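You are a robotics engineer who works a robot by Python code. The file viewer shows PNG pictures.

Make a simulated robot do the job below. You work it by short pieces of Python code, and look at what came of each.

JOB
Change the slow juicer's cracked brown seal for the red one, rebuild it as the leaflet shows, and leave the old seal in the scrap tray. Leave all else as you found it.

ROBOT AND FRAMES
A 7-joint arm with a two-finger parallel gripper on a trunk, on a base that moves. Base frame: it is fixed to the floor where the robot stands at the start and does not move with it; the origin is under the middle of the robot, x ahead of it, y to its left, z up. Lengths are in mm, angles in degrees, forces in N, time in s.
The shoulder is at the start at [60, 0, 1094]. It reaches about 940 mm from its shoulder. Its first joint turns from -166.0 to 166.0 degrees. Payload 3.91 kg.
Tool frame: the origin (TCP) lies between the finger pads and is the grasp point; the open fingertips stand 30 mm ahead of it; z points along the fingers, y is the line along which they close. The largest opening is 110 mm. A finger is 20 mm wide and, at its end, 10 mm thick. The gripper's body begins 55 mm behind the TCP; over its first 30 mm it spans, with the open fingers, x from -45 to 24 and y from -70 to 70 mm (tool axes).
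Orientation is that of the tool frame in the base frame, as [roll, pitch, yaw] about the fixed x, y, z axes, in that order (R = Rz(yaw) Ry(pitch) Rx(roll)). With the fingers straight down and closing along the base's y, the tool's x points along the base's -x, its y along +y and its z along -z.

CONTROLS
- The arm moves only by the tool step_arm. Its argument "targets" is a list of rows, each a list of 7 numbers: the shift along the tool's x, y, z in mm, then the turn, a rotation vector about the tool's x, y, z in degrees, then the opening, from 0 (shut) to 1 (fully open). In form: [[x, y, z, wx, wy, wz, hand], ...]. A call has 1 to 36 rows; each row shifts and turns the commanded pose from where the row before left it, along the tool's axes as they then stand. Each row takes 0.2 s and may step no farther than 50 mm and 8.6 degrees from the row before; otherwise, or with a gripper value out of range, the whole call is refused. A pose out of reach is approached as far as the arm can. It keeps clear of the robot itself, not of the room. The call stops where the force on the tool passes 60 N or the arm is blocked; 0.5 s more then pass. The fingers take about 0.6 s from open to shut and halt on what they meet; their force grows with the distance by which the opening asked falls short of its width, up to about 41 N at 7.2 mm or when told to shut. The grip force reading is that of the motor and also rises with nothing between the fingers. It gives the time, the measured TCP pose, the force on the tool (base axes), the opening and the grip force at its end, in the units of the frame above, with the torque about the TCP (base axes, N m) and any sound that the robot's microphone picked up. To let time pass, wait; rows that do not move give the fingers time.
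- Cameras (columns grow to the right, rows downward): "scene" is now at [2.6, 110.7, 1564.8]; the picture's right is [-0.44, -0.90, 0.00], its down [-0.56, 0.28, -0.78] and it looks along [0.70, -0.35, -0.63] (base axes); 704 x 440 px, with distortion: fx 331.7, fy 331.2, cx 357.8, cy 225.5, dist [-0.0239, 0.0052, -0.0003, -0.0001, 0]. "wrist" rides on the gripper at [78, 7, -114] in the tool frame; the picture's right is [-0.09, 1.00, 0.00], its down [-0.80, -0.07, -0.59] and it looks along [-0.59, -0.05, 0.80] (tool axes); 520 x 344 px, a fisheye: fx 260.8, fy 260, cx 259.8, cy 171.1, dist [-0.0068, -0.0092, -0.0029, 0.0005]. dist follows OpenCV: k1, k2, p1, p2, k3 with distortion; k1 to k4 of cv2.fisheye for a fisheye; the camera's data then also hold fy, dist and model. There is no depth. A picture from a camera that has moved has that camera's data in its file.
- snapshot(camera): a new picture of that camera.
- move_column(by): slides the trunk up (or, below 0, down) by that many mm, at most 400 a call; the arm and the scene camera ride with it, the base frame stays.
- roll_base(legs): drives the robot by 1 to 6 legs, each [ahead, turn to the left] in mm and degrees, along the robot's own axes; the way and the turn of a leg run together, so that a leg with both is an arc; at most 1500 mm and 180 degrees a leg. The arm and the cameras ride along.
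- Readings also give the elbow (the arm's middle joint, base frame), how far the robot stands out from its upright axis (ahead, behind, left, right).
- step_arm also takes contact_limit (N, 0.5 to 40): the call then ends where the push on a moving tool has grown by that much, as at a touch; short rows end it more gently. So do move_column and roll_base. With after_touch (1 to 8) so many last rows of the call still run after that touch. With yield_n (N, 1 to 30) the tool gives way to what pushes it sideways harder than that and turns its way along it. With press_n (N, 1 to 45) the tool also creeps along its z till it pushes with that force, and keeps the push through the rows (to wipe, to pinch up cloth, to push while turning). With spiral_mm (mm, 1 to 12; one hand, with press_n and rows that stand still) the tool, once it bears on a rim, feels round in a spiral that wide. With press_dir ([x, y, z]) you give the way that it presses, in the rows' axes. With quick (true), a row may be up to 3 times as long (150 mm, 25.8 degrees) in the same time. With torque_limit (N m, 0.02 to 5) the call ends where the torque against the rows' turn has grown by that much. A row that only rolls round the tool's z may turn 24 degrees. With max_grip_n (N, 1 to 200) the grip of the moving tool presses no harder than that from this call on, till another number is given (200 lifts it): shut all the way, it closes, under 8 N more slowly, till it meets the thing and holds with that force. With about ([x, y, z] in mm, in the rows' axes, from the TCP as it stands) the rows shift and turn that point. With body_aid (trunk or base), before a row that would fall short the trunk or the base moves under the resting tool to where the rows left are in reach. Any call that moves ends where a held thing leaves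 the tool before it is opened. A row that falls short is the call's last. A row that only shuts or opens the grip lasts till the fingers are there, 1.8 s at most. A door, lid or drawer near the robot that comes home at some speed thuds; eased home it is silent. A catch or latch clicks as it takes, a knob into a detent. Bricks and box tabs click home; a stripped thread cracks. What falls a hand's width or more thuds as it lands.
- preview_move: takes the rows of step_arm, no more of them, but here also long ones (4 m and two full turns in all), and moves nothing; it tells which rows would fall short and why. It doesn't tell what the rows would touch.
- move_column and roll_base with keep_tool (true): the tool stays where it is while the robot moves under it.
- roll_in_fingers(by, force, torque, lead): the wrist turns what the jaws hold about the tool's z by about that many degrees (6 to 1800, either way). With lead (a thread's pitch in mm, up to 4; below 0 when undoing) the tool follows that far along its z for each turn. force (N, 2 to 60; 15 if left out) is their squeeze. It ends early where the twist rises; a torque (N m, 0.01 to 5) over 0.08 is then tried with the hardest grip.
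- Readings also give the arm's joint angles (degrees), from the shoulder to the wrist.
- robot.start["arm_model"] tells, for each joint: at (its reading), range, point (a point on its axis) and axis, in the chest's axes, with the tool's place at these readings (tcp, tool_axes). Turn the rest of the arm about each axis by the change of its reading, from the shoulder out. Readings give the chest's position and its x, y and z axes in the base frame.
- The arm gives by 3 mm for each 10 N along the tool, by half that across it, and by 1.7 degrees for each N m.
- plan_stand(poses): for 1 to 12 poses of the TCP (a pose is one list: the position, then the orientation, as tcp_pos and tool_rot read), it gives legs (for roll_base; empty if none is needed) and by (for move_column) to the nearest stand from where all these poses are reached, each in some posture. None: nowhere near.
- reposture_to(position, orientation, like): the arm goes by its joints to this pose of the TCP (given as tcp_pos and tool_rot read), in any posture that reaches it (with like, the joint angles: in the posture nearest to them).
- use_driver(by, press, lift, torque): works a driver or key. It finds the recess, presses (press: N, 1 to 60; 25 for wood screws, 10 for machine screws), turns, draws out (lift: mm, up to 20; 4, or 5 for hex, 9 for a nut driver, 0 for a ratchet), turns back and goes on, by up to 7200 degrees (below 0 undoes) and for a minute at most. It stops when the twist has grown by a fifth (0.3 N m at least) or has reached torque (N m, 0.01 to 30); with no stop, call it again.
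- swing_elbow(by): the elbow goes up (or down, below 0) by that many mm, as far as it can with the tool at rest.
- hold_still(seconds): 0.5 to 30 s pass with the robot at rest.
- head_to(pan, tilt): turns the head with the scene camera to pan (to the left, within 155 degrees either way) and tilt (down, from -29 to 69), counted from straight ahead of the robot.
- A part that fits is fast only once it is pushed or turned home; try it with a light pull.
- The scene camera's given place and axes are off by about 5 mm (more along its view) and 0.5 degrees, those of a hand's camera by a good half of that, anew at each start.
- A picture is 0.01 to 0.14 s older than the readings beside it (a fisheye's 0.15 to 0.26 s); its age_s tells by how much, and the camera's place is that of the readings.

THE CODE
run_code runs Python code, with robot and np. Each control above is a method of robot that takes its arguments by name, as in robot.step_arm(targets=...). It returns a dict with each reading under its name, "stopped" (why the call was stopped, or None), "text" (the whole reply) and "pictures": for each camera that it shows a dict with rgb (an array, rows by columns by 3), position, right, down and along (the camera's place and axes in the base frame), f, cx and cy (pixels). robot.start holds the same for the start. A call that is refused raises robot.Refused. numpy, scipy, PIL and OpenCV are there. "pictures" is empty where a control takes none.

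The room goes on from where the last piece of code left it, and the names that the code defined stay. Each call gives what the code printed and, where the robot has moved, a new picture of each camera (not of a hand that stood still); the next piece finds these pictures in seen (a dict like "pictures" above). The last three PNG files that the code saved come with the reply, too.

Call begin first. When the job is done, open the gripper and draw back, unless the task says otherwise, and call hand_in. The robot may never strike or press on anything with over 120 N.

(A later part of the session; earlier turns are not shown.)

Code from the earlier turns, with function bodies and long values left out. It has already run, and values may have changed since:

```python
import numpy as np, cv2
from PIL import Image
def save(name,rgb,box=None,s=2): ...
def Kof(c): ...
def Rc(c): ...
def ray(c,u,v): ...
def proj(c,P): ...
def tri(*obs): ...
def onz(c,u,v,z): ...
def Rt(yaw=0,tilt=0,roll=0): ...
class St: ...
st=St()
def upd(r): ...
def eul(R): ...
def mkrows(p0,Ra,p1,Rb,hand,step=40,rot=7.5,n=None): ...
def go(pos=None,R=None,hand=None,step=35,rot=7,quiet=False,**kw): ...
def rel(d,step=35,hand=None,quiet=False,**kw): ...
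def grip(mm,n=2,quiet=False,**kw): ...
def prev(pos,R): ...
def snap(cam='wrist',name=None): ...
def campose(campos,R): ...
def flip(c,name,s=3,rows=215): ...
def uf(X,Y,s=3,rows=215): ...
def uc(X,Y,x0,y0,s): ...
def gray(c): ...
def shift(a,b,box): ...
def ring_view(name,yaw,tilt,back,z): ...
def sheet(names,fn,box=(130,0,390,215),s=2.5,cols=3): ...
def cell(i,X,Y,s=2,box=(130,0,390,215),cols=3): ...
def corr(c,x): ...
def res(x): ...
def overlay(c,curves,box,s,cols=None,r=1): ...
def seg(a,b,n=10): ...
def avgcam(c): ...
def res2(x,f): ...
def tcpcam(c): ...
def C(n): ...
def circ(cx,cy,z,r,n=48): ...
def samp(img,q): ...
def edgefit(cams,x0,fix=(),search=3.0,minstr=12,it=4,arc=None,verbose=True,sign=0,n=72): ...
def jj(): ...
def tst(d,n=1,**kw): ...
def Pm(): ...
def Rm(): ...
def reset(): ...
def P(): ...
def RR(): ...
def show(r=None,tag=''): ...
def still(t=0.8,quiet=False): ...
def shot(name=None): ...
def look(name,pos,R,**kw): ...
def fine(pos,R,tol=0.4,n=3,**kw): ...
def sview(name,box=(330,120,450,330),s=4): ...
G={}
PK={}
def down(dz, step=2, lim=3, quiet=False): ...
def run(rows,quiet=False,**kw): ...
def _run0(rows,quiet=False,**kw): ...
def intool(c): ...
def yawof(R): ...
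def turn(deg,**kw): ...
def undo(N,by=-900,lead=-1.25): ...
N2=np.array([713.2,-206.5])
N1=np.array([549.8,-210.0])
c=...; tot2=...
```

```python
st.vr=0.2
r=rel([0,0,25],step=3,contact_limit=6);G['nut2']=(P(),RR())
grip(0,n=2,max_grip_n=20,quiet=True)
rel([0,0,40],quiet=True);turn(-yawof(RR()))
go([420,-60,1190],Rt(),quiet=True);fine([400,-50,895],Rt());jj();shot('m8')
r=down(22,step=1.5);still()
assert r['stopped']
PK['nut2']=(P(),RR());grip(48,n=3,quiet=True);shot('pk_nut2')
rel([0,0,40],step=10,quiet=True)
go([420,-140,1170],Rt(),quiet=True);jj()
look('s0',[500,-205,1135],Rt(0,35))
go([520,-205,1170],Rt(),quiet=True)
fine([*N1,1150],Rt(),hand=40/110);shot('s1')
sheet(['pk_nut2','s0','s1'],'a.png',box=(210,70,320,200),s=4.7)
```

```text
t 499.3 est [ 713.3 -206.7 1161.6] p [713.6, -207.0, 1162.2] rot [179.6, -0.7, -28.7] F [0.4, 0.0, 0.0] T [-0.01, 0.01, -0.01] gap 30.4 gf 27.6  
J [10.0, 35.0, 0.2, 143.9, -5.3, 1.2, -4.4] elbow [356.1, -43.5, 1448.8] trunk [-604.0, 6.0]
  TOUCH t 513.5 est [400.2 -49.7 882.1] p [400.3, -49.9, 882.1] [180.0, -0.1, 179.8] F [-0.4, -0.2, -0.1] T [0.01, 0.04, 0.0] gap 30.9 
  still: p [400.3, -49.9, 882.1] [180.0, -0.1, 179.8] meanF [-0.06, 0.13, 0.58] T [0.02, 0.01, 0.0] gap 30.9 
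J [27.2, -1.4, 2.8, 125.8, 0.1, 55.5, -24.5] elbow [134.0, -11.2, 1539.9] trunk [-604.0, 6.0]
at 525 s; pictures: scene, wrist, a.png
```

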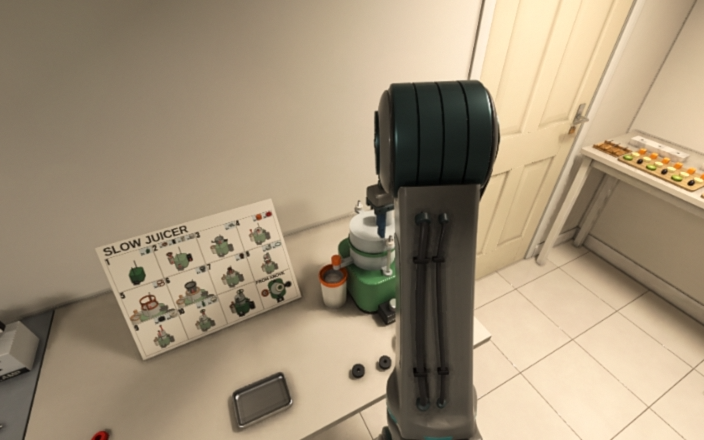

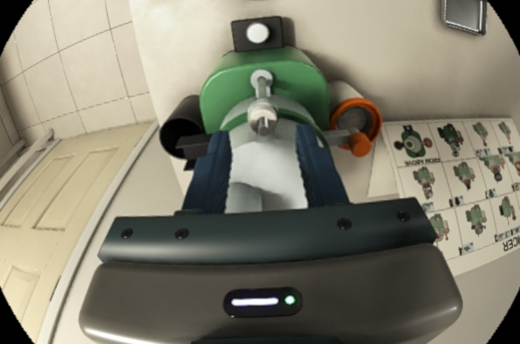

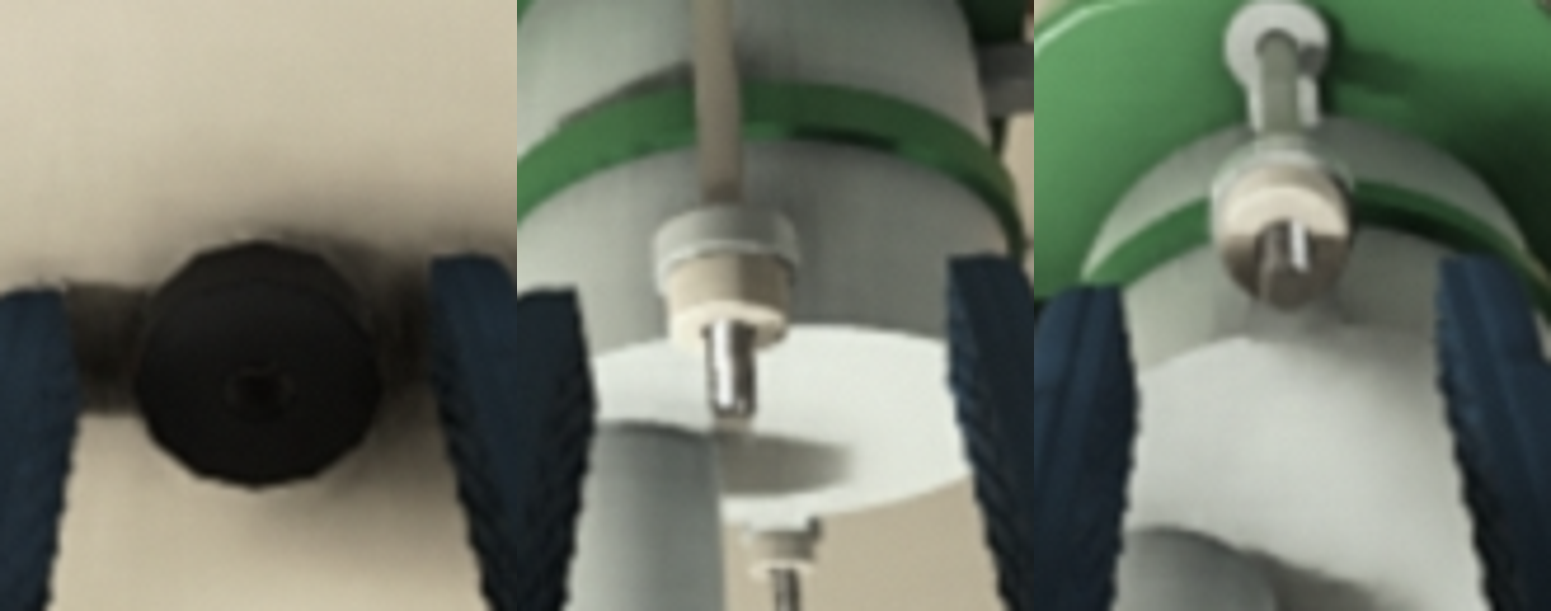

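```python
cur=[circ(*N1,1095.5,10),circ(*N1,1085,11.7),circ(*N1,1077.5,11.7),circ(*N1,1111.3,3.3,16)]
a=overlay(C('s0'),cur,(230,100,280,170),12)
fine([*N1,1117.5],Rt(),step=6,contact_limit=4);shot('s2')
grip(0,n=6,max_grip_n=15);still();G['sp1']=(P(),RR());shot('s3')
Image.fromarray(np.hstack([a,overlay(C('s3'),cur,(230,110,300,180),12)])).save('a.png')
```

```text
t 530.5 est [ 549.8 -209.8 1117.3] p [550.5, -209.4, 1116.9] rot [-179.8, 0.0, 179.9] F [-0.2, -0.2, 0.1] T [0.0, 0.0, 0.0] gap 19.1 gf 12.3  {'mean force': [0.07, -0.35, 0.13]}
  still: p [550.5, -209.4, 1116.9] [-179.8, 0.0, 179.9] meanF [0.3, -0.47, 0.25] T [-0.01, 0.01, -0.01] gap 19.1
at 532 s; pictures: scene, wrist, a.png
```

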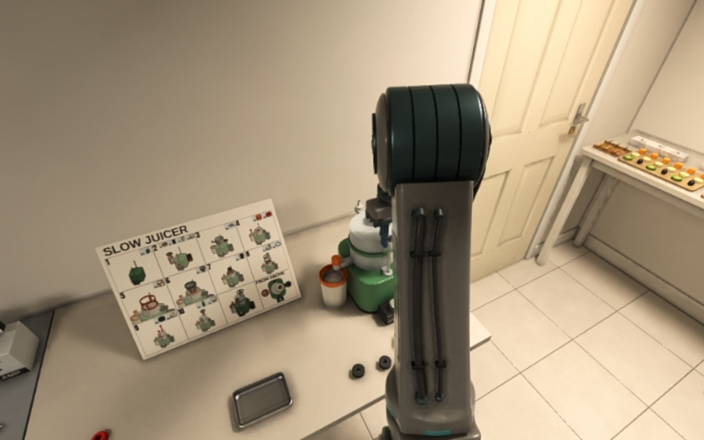

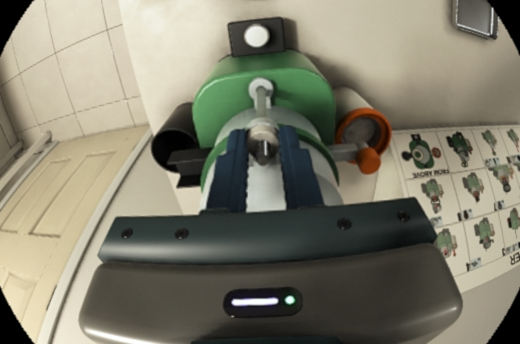

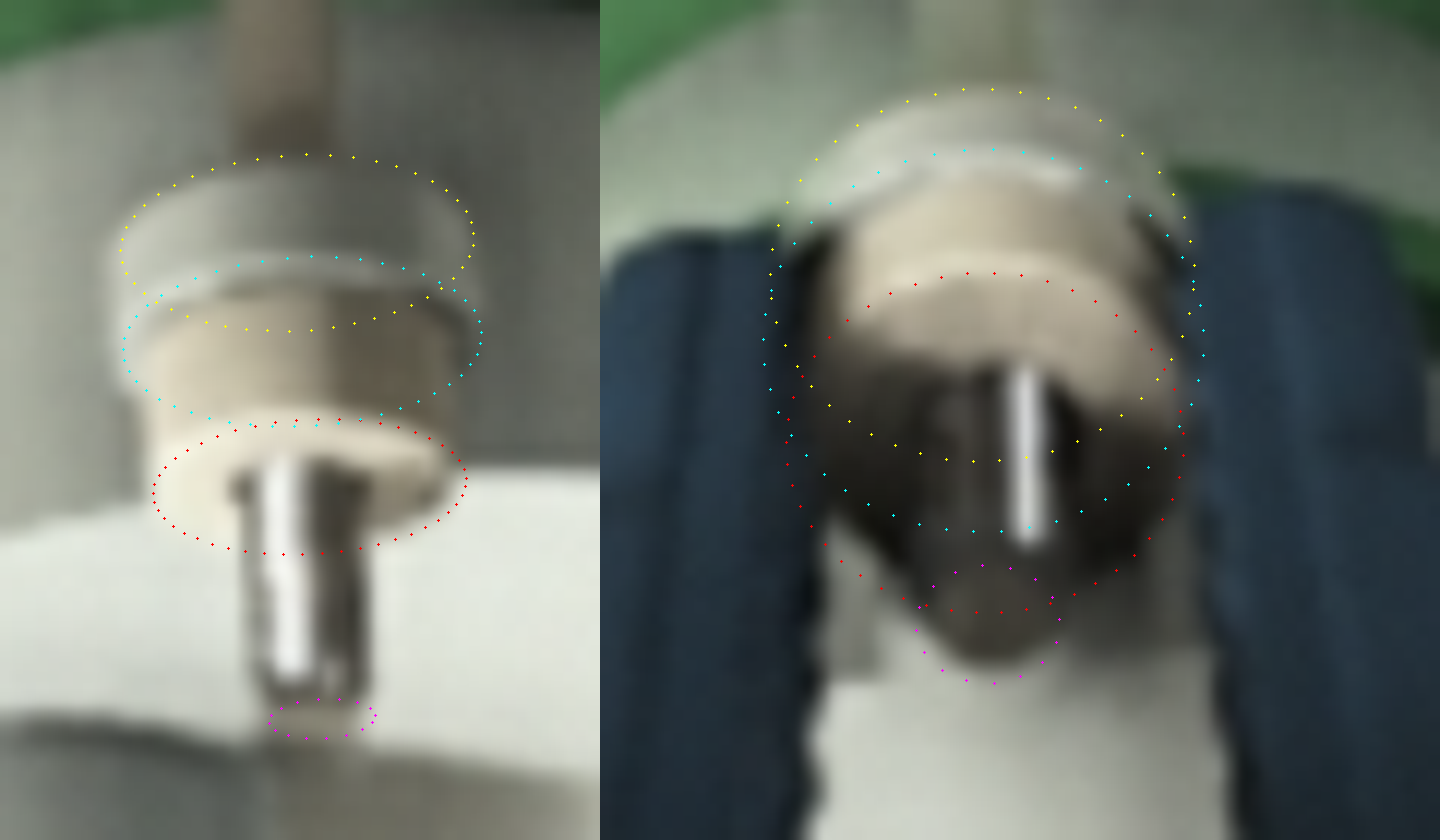

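```python
r=rel([0,0,35],step=3,contact_limit=5);assert not r['stopped']
shot('s4')
go([470,-110,1165],Rt(),quiet=True);fine([465,-105,893],Rt());jj()
r=down(20,step=1.5);still();assert r['stopped']
PK['sp1']=(P(),RR());shot('s5');grip(40,n=3,quiet=True);shot('pk_sp1')
rel([0,0,40],step=10,quiet=True)
go([470,-110,1210],Rt(),quiet=True);fine([*N2,1200],Rt())
fine([*N2,1150],Rt(),step=15,contact_limit=5);shot('s6')
fine([*N2,1117.5],Rt(),step=6,contact_limit=4);shot('s7')
grip(0,n=6,max_grip_n=15);still();G['sp2']=(P(),RR());shot('s8')
sheet(['s4','s5','pk_sp1','s6','s7','s8'],'a.png',box=(220,90,310,180),s=5.5)
```

```text
t 534.6 est [ 549.7 -209.5 1152.2] p [548.9, -208.4, 1151.6] rot [-179.8, 0.0, 179.9] F [1.0, 0.2, -0.3] T [0.02, 0.01, 0.02] gap 19.1 gf 12.4  
  large innovation [4.2 0.7 1.1]
J [16.4, 38.1, -0.5, 130.8, 3.8, 11.0, -20.5] elbow [364.5, -74.4, 1433.0] trunk [-604.0, 6.0]
  TOUCH t 543.1 est [ 464.3 -105.   880.6] p [463.1, -106.0, 880.6] [179.6, 0.3, -180.0] F [-0.6, -0.2, -0.1] T [0.01, 0.01, 0.0] gap 19.1 
  still: p [463.1, -106.0, 880.6] [179.6, 0.3, 179.9] meanF [-0.13, 0.24, 0.19] T [-0.04, 0.0, 0.0] gap 19.1 
 t 563.4 est [ 713.2 -206.5 1117.5] p [713.3, -207.6, 1117.2] rot [-179.9, 0.0, -179.9] F [1.1, 0.7, -0.6] T [0.03, 0.02, 0.0] gap 19.4 gf 12.6  {'mean force': [-0.01, 0.02, 0.02]}
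  still: p [713.3, -207.6, 1117.2] [-179.9, 0.0, -179.9] meanF [-0.33, 0.0, 0.11] T [0.0, 0.03, -0.01] gap 19.4
at 565 s; pictures: scene, wrist, a.png
```

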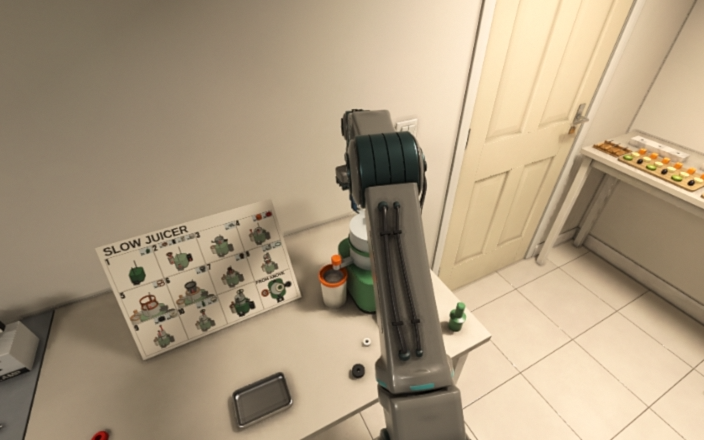

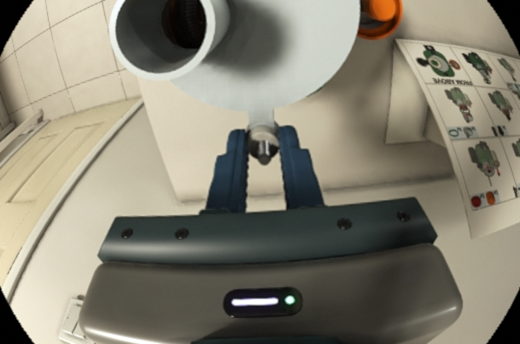

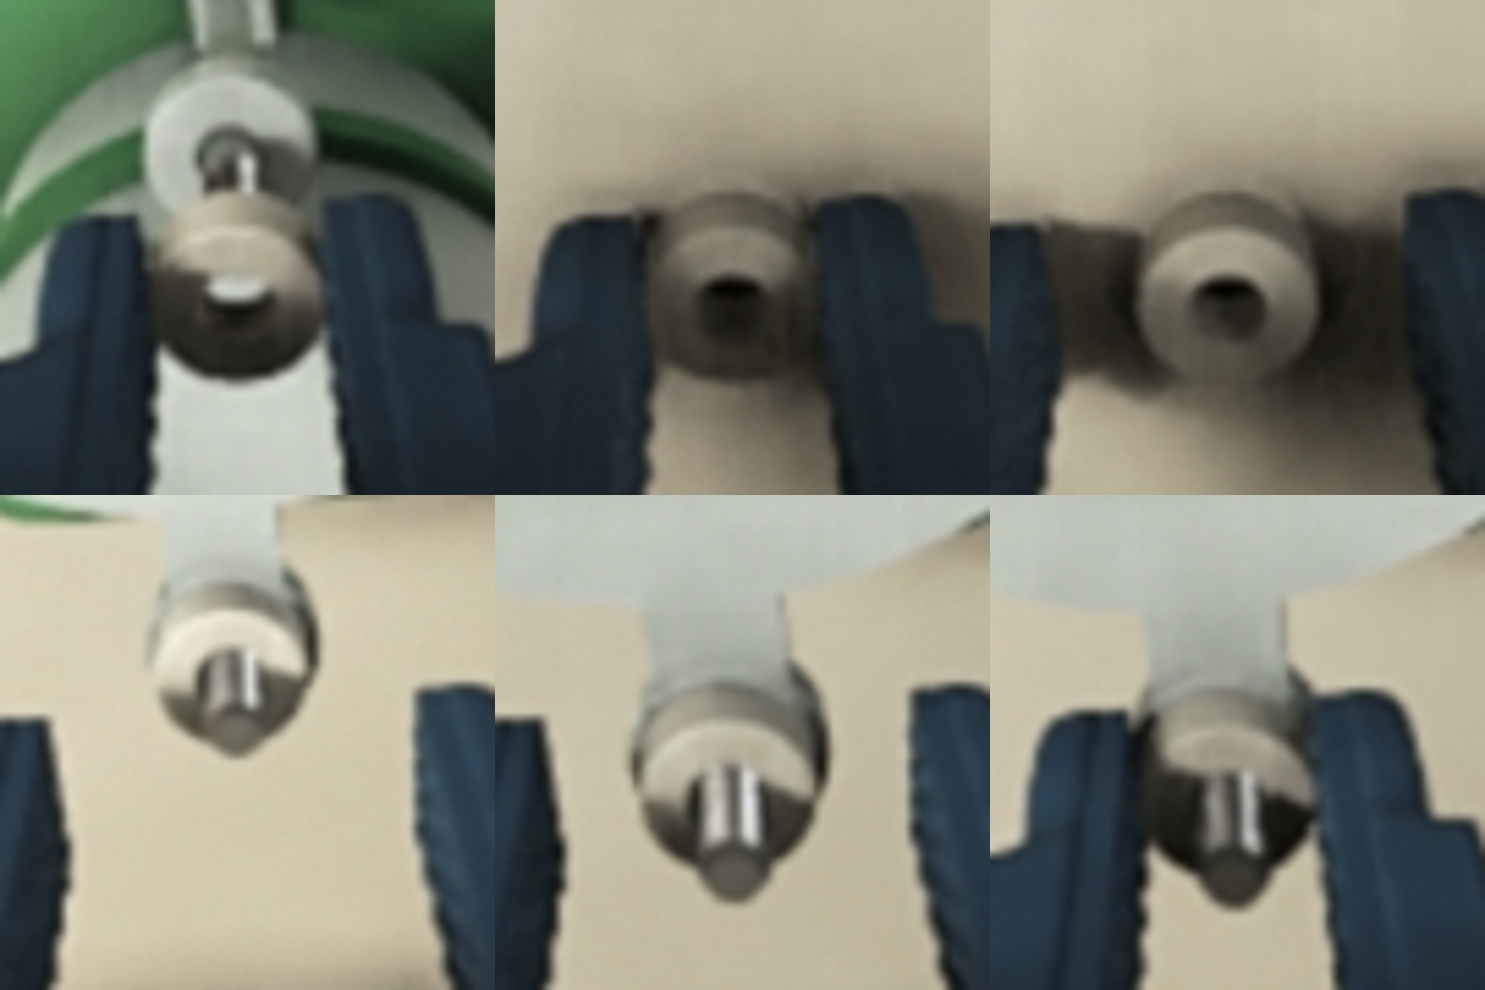

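```python
r=rel([0,0,35],step=3,contact_limit=5);assert not r['stopped']
shot('s9');rel([0,0,50],quiet=True)
go([490,-40,1200],Rt(),quiet=True);fine([480,-35,893],Rt());jj()
r=down(20,step=1.5);still();assert r['stopped']
PK['sp2']=(P(),RR());grip(40,n=3,quiet=True);shot('pk_sp2')
rel([0,0,40],step=10,quiet=True)
go([470,-110,1230],Rt(),quiet=True)
look('l0',[590,-240,1220],Rt(),hand=70/110)
fine([632,-240.6,1190],Rt());shot('l1')
ch=edgefit([C('l0'),C('l1'),C('s8'),C('m1'),C('n3')],[632,-240.6,1138,22],sign=-1,search=3)
ch2=edgefit([C('l0'),C('l1'),C('s8'),C('m1'),C('n3')],[632,-240.6,1138,18.5],sign=1,search=3)
Image.fromarray(np.hstack([overlay(C(n),[circ(*ch),circ(*ch2)],(190,0,370,200),4) for n in ('l0','l1')])).save('a.png')
```

```text
t 567.7 est [ 713.6 -206.4 1152.3] p [715.1, -206.2, 1151.7] rot [-179.9, 0.0, -179.9] F [-0.6, -1.4, 0.8] T [-0.01, 0.02, -0.01] gap 19.4 gf 12.1  
  large innovation [ 3.8 -1.2 -3.5]
J [4.9, 38.1, -0.3, 130.5, 0.1, 11.4, -5.2] elbow [373.9, -24.3, 1436.8] trunk [-604.0, 6.0]
  TOUCH t 579.4 est [480.  -35.  881.2] p [479.2, -33.9, 881.2] [-179.9, 0.0, -179.9] F [-0.4, -0.2, 1.0] T [0.0, 0.02, -0.01] gap 19.4 
  still: p [479.2, -33.9, 881.2] [-179.9, 0.0, -179.9] meanF [0.06, 0.03, 0.07] T [-0.01, -0.04, 0.02] gap 19.4 
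  large innovation [-0.8  0.8  4.2]
[ 631.31 -239.74 1137.36   21.21] n 115 med 0.29
[ 631.39 -239.84 1136.75   18.35] n 190 med 0.36
at 591 s; pictures: scene, wrist, a.png
```

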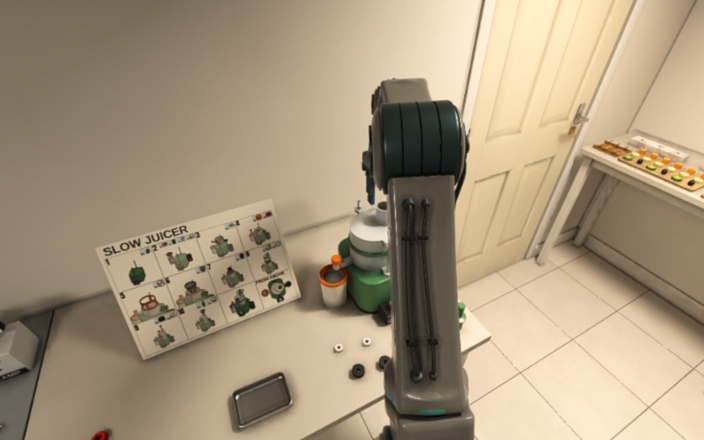

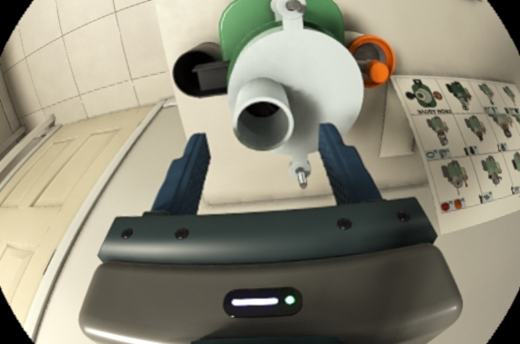

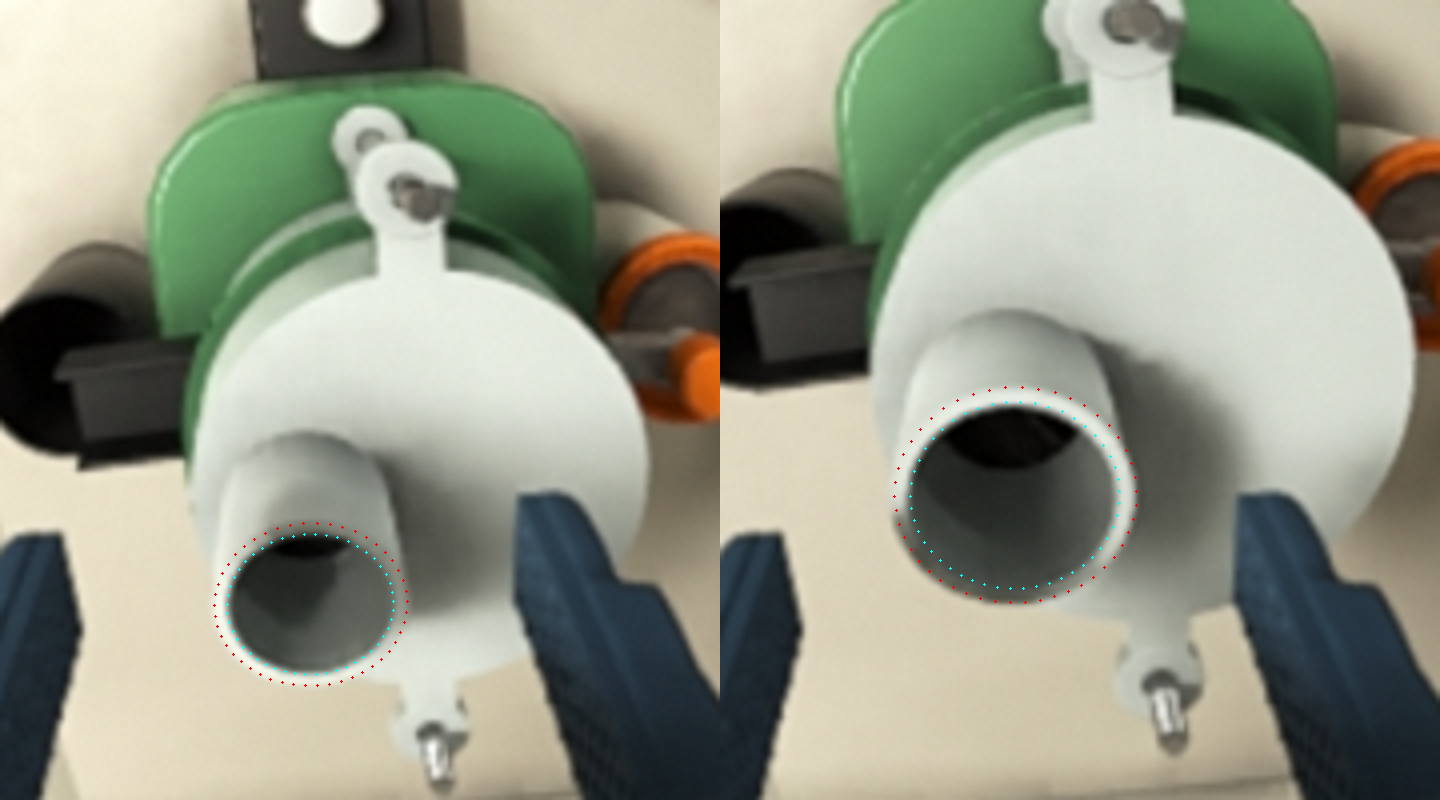

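```python
fine([631.8,-240.3,1124],Rt(),step=10,contact_limit=4);shot('l2')
grip(0,n=6,max_grip_n=35);still();G['lid']=(P(),RR());shot('l3')
for i in range(4):
    r=rel([0,0,5],step=1.7,contact_limit=7,quiet=True);still(0.5)
    if r['stopped']: break
shot('l4');sheet(['l3','l4'],'a.png',box=(170,20,390,215),s=3.5)
```

```text
t 597.1 est [ 631.8 -240.3 1124. ] p [631.6, -241.1, 1121.5] rot [180.0, 0.1, 180.0] F [-0.4, 0.1, 0.3] T [0.09, -0.01, 0.03] gap 43.8 gf 32.1  {'mean force': [-0.2, 0.1, 0.32]}
  still: p [631.6, -241.1, 1121.5] [180.0, 0.1, 180.0] meanF [-0.07, -0.02, 0.33] T [-0.07, -0.02, 0.02] gap 43.8 
  still: p [630.3, -240.9, 1127.6] [180.0, 0.0, 180.0] meanF [-1.22, 1.96, -1.83] T [0.0, 0.06, 0.01] gap 43.8 
  still: p [631.3, -240.9, 1132.0] [180.0, 0.1, 180.0] meanF [-0.59, 0.69, -1.73] T [-0.02, 0.03, 0.01] gap 43.8 
  still: p [632.2, -240.7, 1137.2] [-179.9, 0.0, 180.0] meanF [-0.23, -0.04, -1.38] T [-0.04, 0.01, 0.0] gap 43.8 
  still: p [632.2, -240.8, 1141.3] [-179.8, 0.0, 180.0] meanF [-0.52, 0.79, -1.73] T [-0.07, 0.0, -0.01] gap 43.8
at 605 s; pictures: scene, wrist, a.png
```

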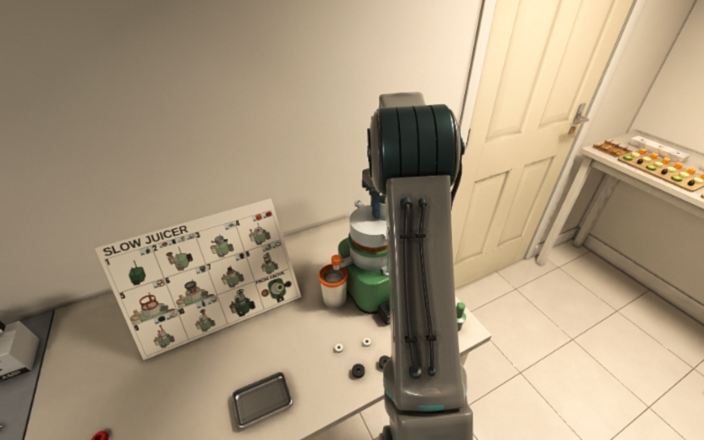

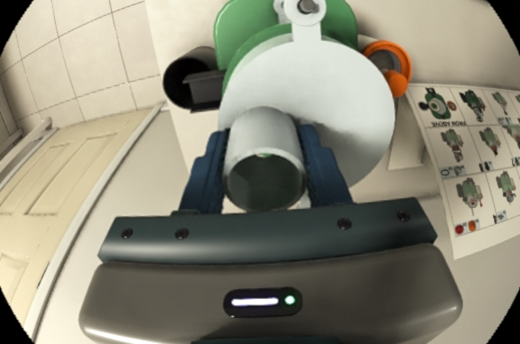

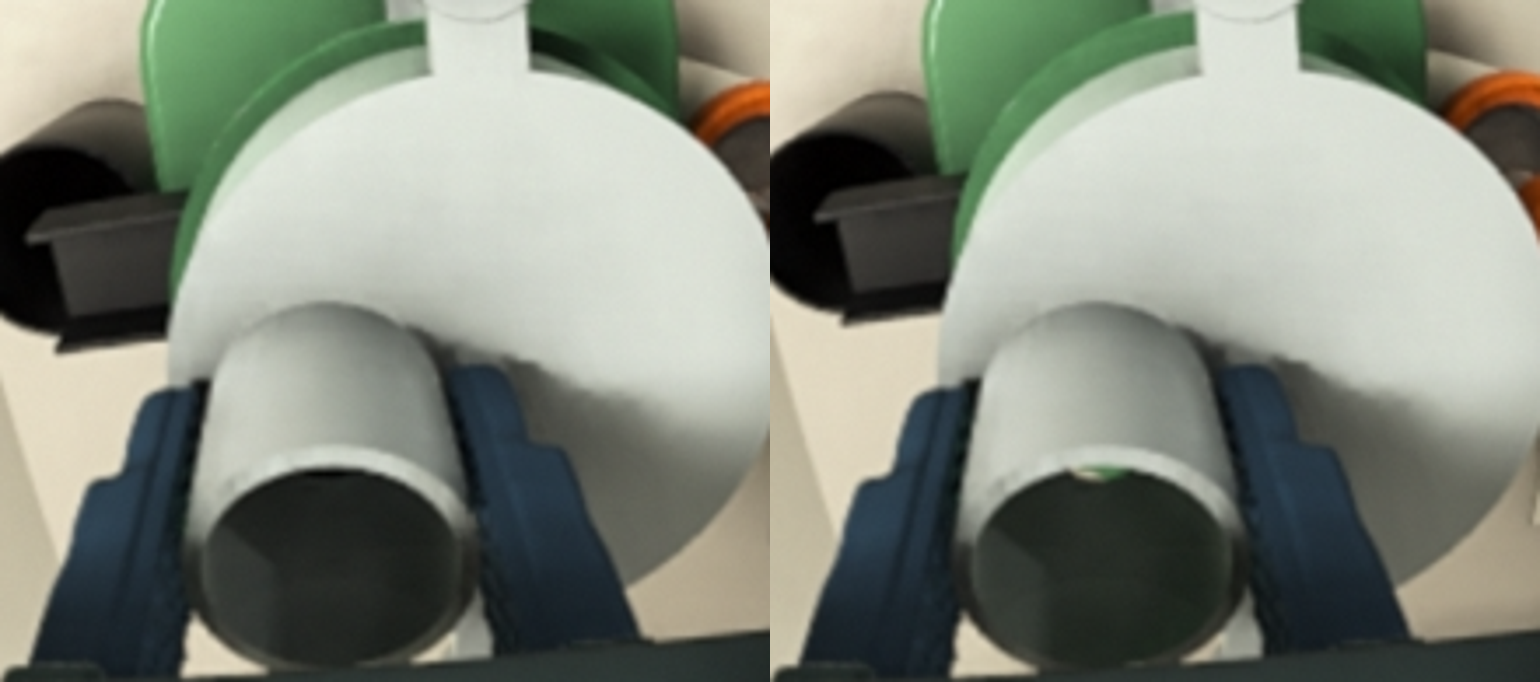

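```python
r=rel([0,0,10],step=2,contact_limit=7);shot('l5')
r=rel([0,0,10],step=2,contact_limit=7);shot('l6')
r=rel([0,0,70],step=7,contact_limit=7);still();shot('l7')
c=snap('scene');save('b.png',c['rgb'],(320,140,440,290),5)
sheet(['l5','l6','l7'],'a.png',box=(210,0,400,215),s=2.7)
```

```text
t 606.8 est [ 631.5 -240.5 1152.8] p [630.9, -239.8, 1152.6] rot [-179.8, 0.0, 180.0] F [-0.9, 0.9, -1.2] T [-0.03, -0.01, 0.01] gap 43.8 gf 32.2  
 t 608.8 est [ 631.5 -240.6 1162.8] p [631.1, -241.5, 1162.4] rot [-179.8, 0.0, 180.0] F [-0.3, -0.4, -0.7] T [-0.05, 0.01, 0.0] gap 43.8 gf 32.5  
 t 612.4 est [ 631.5 -240.7 1232.9] p [631.3, -241.0, 1233.3] rot [-179.8, 0.0, 180.0] F [0.2, -0.1, -1.9] T [-0.05, 0.0, 0.01] gap 43.8 gf 32.8  
  still: p [631.4, -240.9, 1232.9] [-179.8, 0.0, 180.0] meanF [-0.33, 0.16, -1.19] T [-0.02, 0.06, 0.01] gap 43.8
at 614 s; pictures: scene, wrist, b.png, a.png
```

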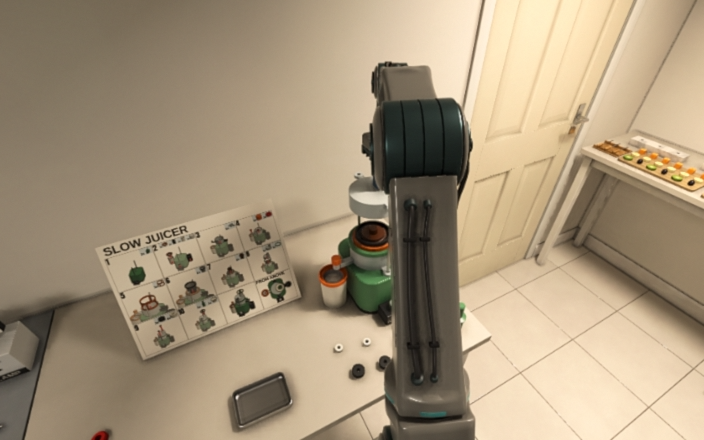

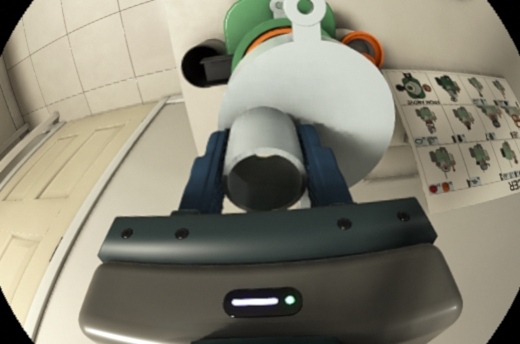

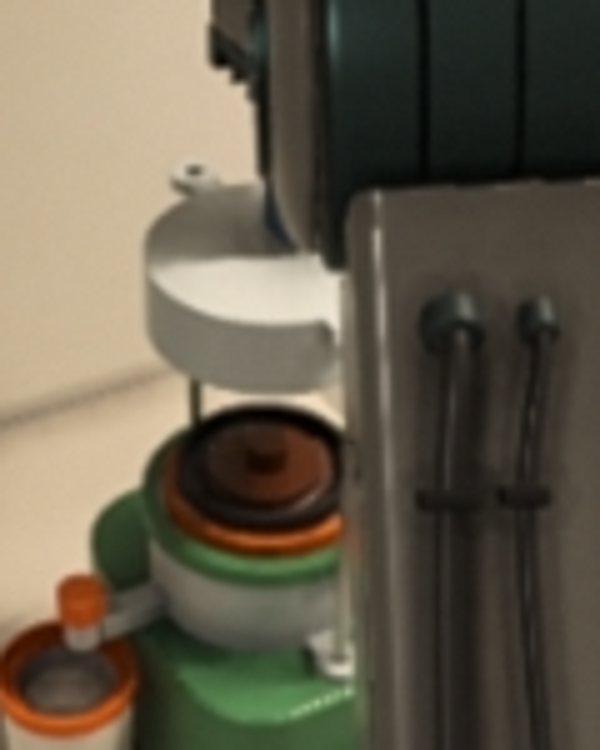

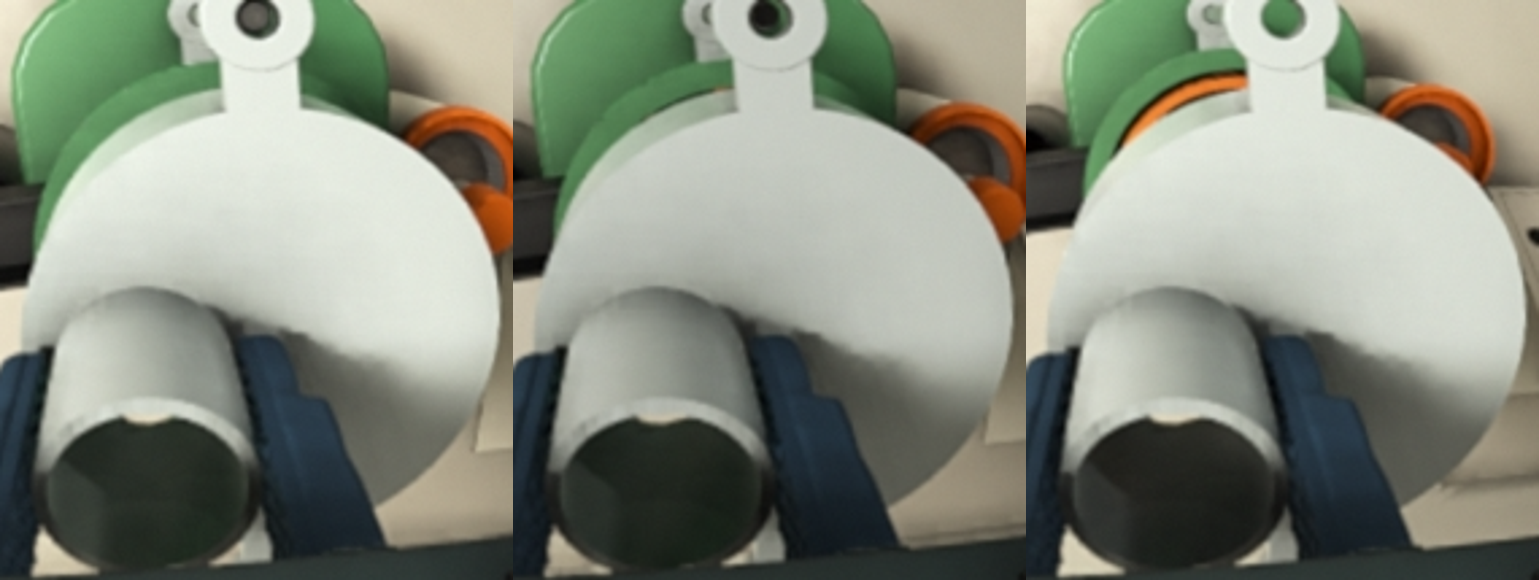

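```python
go([480,0,1235],Rt(),quiet=True,step=25);go([440,335,1100],Rt(),quiet=True,step=25);fine([440,335,960],Rt(),step=20);jj()
shot('l8')
r=down(40,step=2);still();assert r['stopped']
shot('l9');sheet(['l7','l8','l9'],'a.png',box=(210,0,400,215),s=2.7)
```

```text
J [-33.5, 37.1, 15.0, 112.5, -16.4, 32.2, 59.5] elbow [321.1, 151.4, 1441.2] trunk [-604.0, 6.0]
  TOUCH t 628.8 est [440.  335.  930.4] p [439.7, 334.5, 930.4] [179.7, 0.0, 180.0] F [-0.1, 0.5, -1.4] T [-0.05, 0.02, -0.01] gap 43.8 
  still: p [439.8, 334.5, 930.5] [179.7, -0.2, -180.0] meanF [0.05, -0.05, -1.6] T [-0.06, 0.0, 0.02] gap 43.8
at 630 s; pictures: scene, wrist, a.png
```

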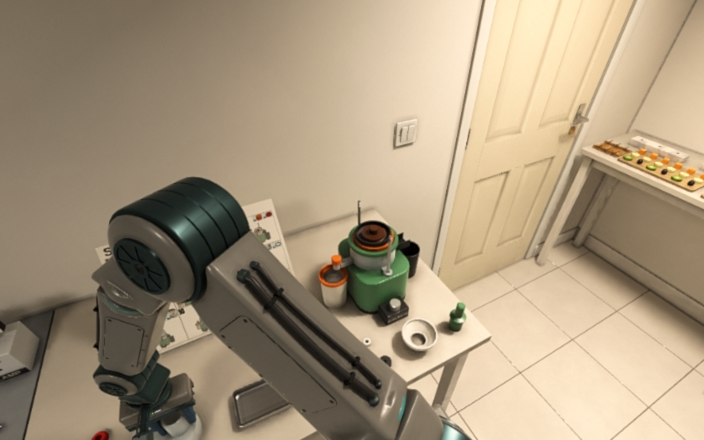

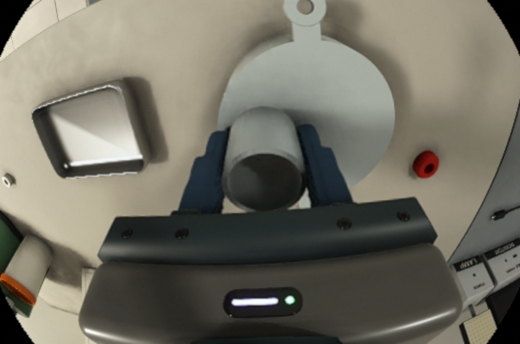

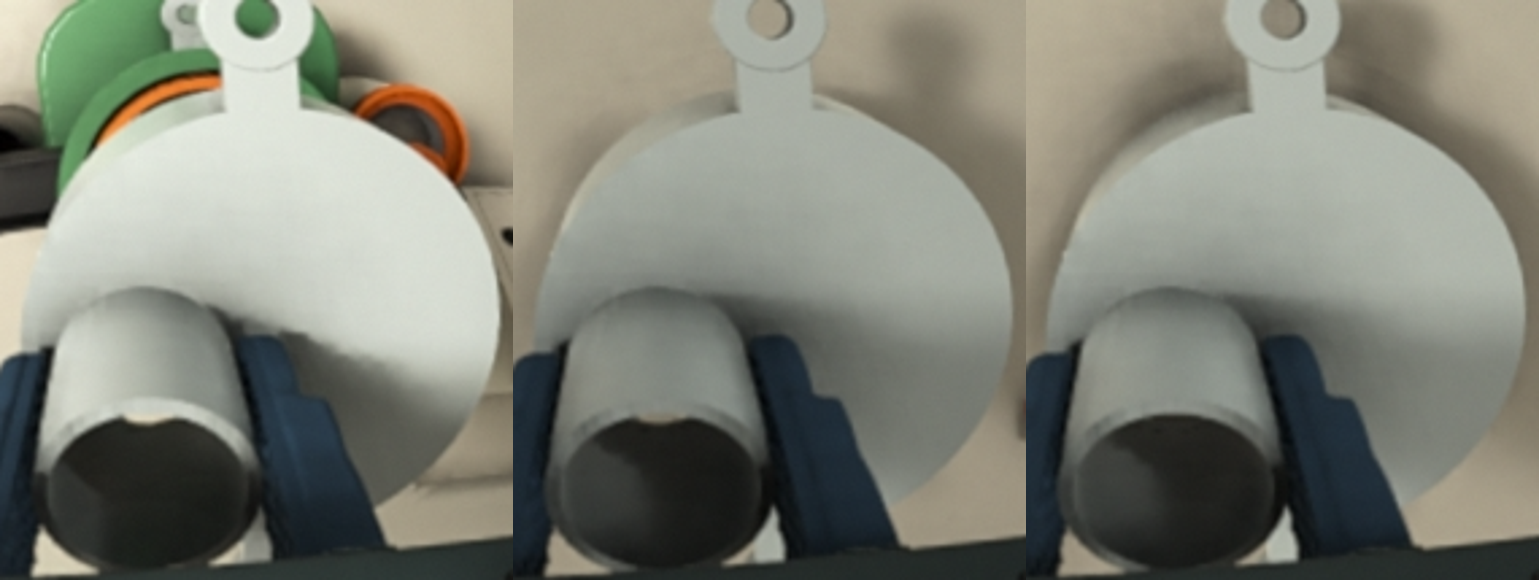

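```python
rel([0,0,-0.8],quiet=True);F=still()
PK['lid']=(P(),RR());grip(70,n=4,quiet=True);shot('pk_lid')
rel([0,0,70],step=14,quiet=True)
go([470,100,1200],Rt(),hand=1,quiet=True)
ring_view('B0',0,0,10,1175)
ring_view('B1',70,0,10,1175)
ring_view('B2',-20,0,10,1175)
ring_view('B3',-90,0,10,1175)
ring_view('B4',-70,30,110,1130)
ring_view('B5',-50,45,130,1085)
sheet(['B0','B1','B3'],'a.png',box=(180,10,360,190),s=2.9)
sheet(['B4','B5'],'b.png',box=(160,20,380,215),s=3.5)
```

```text
still: p [439.3, 334.4, 928.5] [179.9, 0.2, 180.0] meanF [0.22, 0.59, 0.66] T [-0.04, -0.03, 0.02] gap 43.8 
B0 [ 623.45 -218.69 1173.83] [179.9, 0.2, 180.0] [21.6, 29.3, -2.3, 82.3, 1.3, 68.4, -24.0] None
B1 [ 628.36 -227.49 1175.37] [179.9, 0.0, -109.7] [31.7, 30.8, 11.9, 80.0, -6.4, 70.0, -89.5] None
B2 [ 622.56 -215.15 1175.35] [179.9, 0.1, 160.1] [18.4, 28.6, -6.4, 83.1, 3.4, 68.4, -5.4] None
B3 [ 631.81 -207.81 1174.89] [-180.0, -0.1, 89.7] [7.8, 30.8, -20.8, 81.6, 11.2, 69.5, 60.6] None
B4 [ 594.76 -114.32 1130.93] [-179.9, 30.2, 109.9] [-21.6, 21.0, -28.8, 111.4, -27.4, 40.2, 85.2] None
B5 [ 548.08 -117.97 1084.78] [-179.8, 44.9, 130.0] [-51.0, 27.3, -60.2, 134.9, -91.9, 9.7, 139.6] None
at 657 s; pictures: scene, wrist, a.png, b.png
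```

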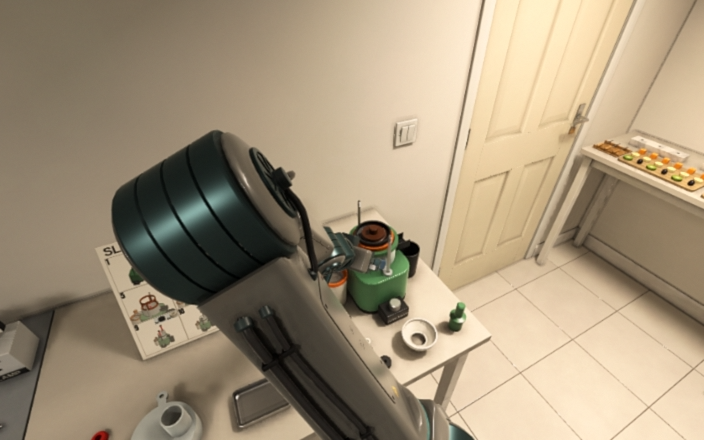

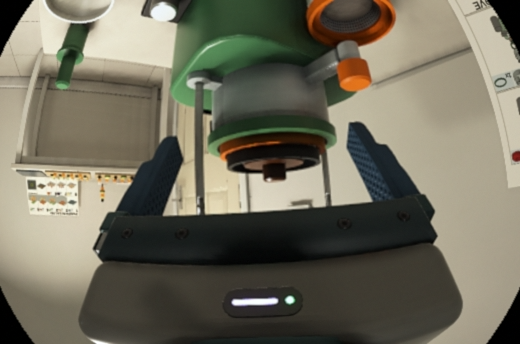

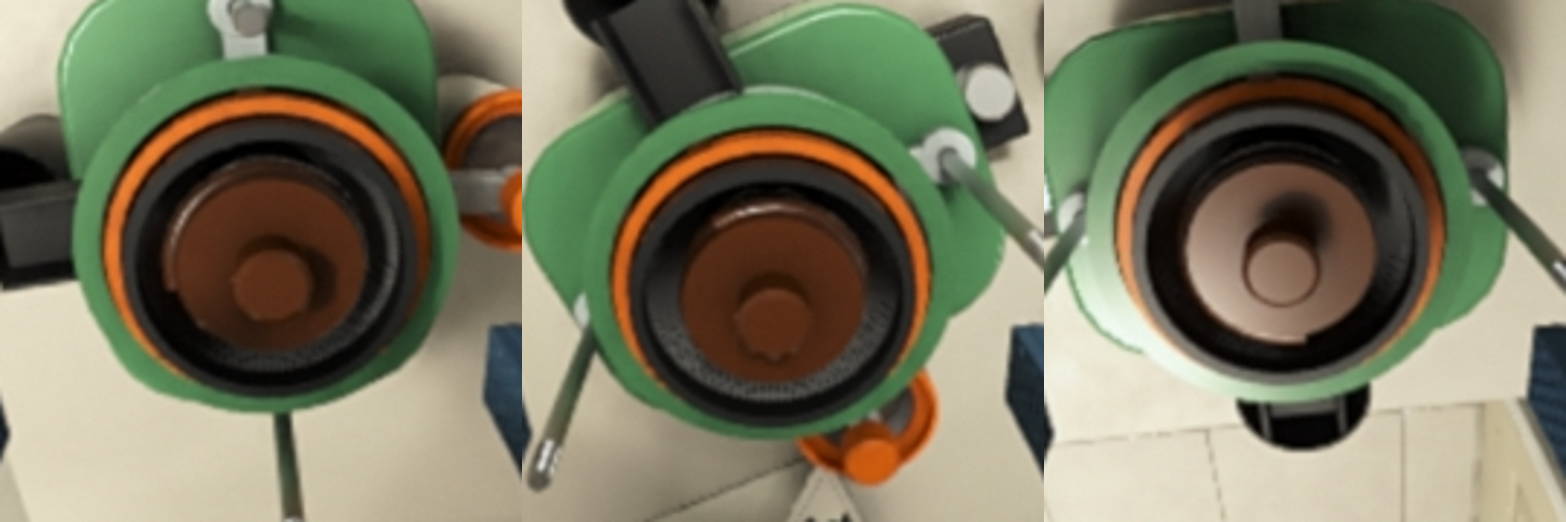

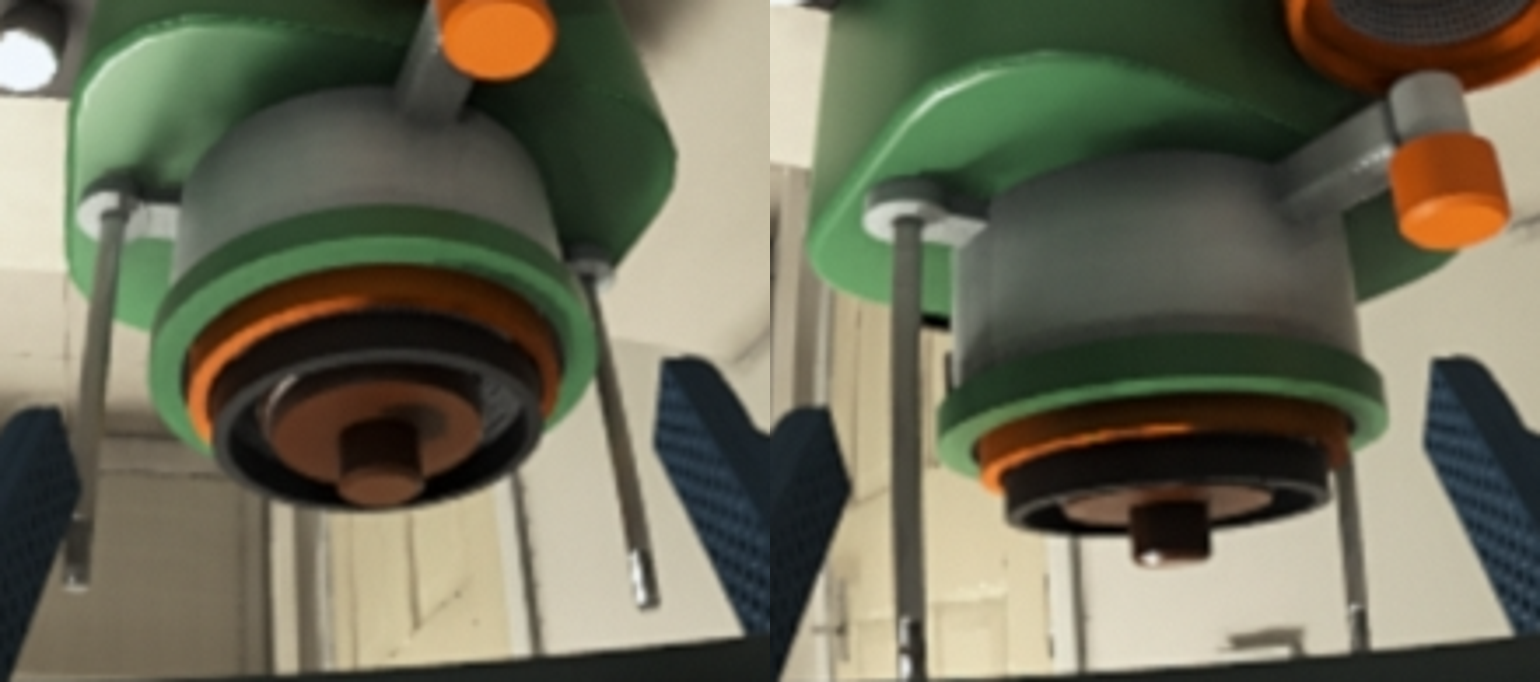

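```python
go([520,-120,1180],Rt(-30,20),quiet=True);jj()
B=[C('B%d'%i) for i in range(6)]
cx,cy=631.5,-208.3
fits={}
for n,x0,kw in [('ring_out',[cx,cy,1042,66],dict(search=2)),('ring_in',[cx,cy,1042,56],dict(search=2,sign=1,arc=(0,1))),('wip_out',[cx,cy,1051,53],dict(search=2,sign=-1)),('str_out',[cx,cy,1062,47],dict(search=2,arc=(-1,0.1),sign=1)),('str_in',[cx,cy,1062,43],dict(search=2,sign=1)),('aug_top',[cx,cy,1060,30],dict(search=3,sign=-1)),('knob',[cx,cy,1077,11],dict(search=3,sign=-1))]:
    print(n,end=' ');fits[n]=edgefit(B,x0,**kw)
cur=[circ(*v) for v in fits.values()]
Image.fromarray(np.vstack([np.hstack([overlay(B[i],cur,bx,5.3) for i,bx in pr]) for pr in ([(0,(200,20,345,160)),(3,(190,20,335,160))],[(4,(195,60,340,200)),(5,(200,60,345,200))])])).save('a.png')
```

```text
J [-13.3, 1.8, -27.7, 122.7, -7.7, 36.6, 21.2] elbow [158.3, -6.6, 1538.1] trunk [-604.0, 6.0]
ring_out [ 631.14 -208.95 1042.94   66.51] n 314 med 0.26
ring_in [ 631.18 -208.8  1043.01   56.62] n 214 med 0.25
wip_out [ 631.37 -208.9  1050.51   54.17] n 233 med 0.48
str_out [ 631.27 -208.62 1061.73   47.99] n 209 med 0.25
str_in [ 631.33 -208.61 1063.32   42.72] n 358 med 0.27
aug_top [ 631.31 -208.89 1060.85   29.89] n 271 med 0.32
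knob [ 630.12 -208.95 1077.34   10.98] n 216 med 0.49
at 659 s; pictures: scene, wrist, a.png
```

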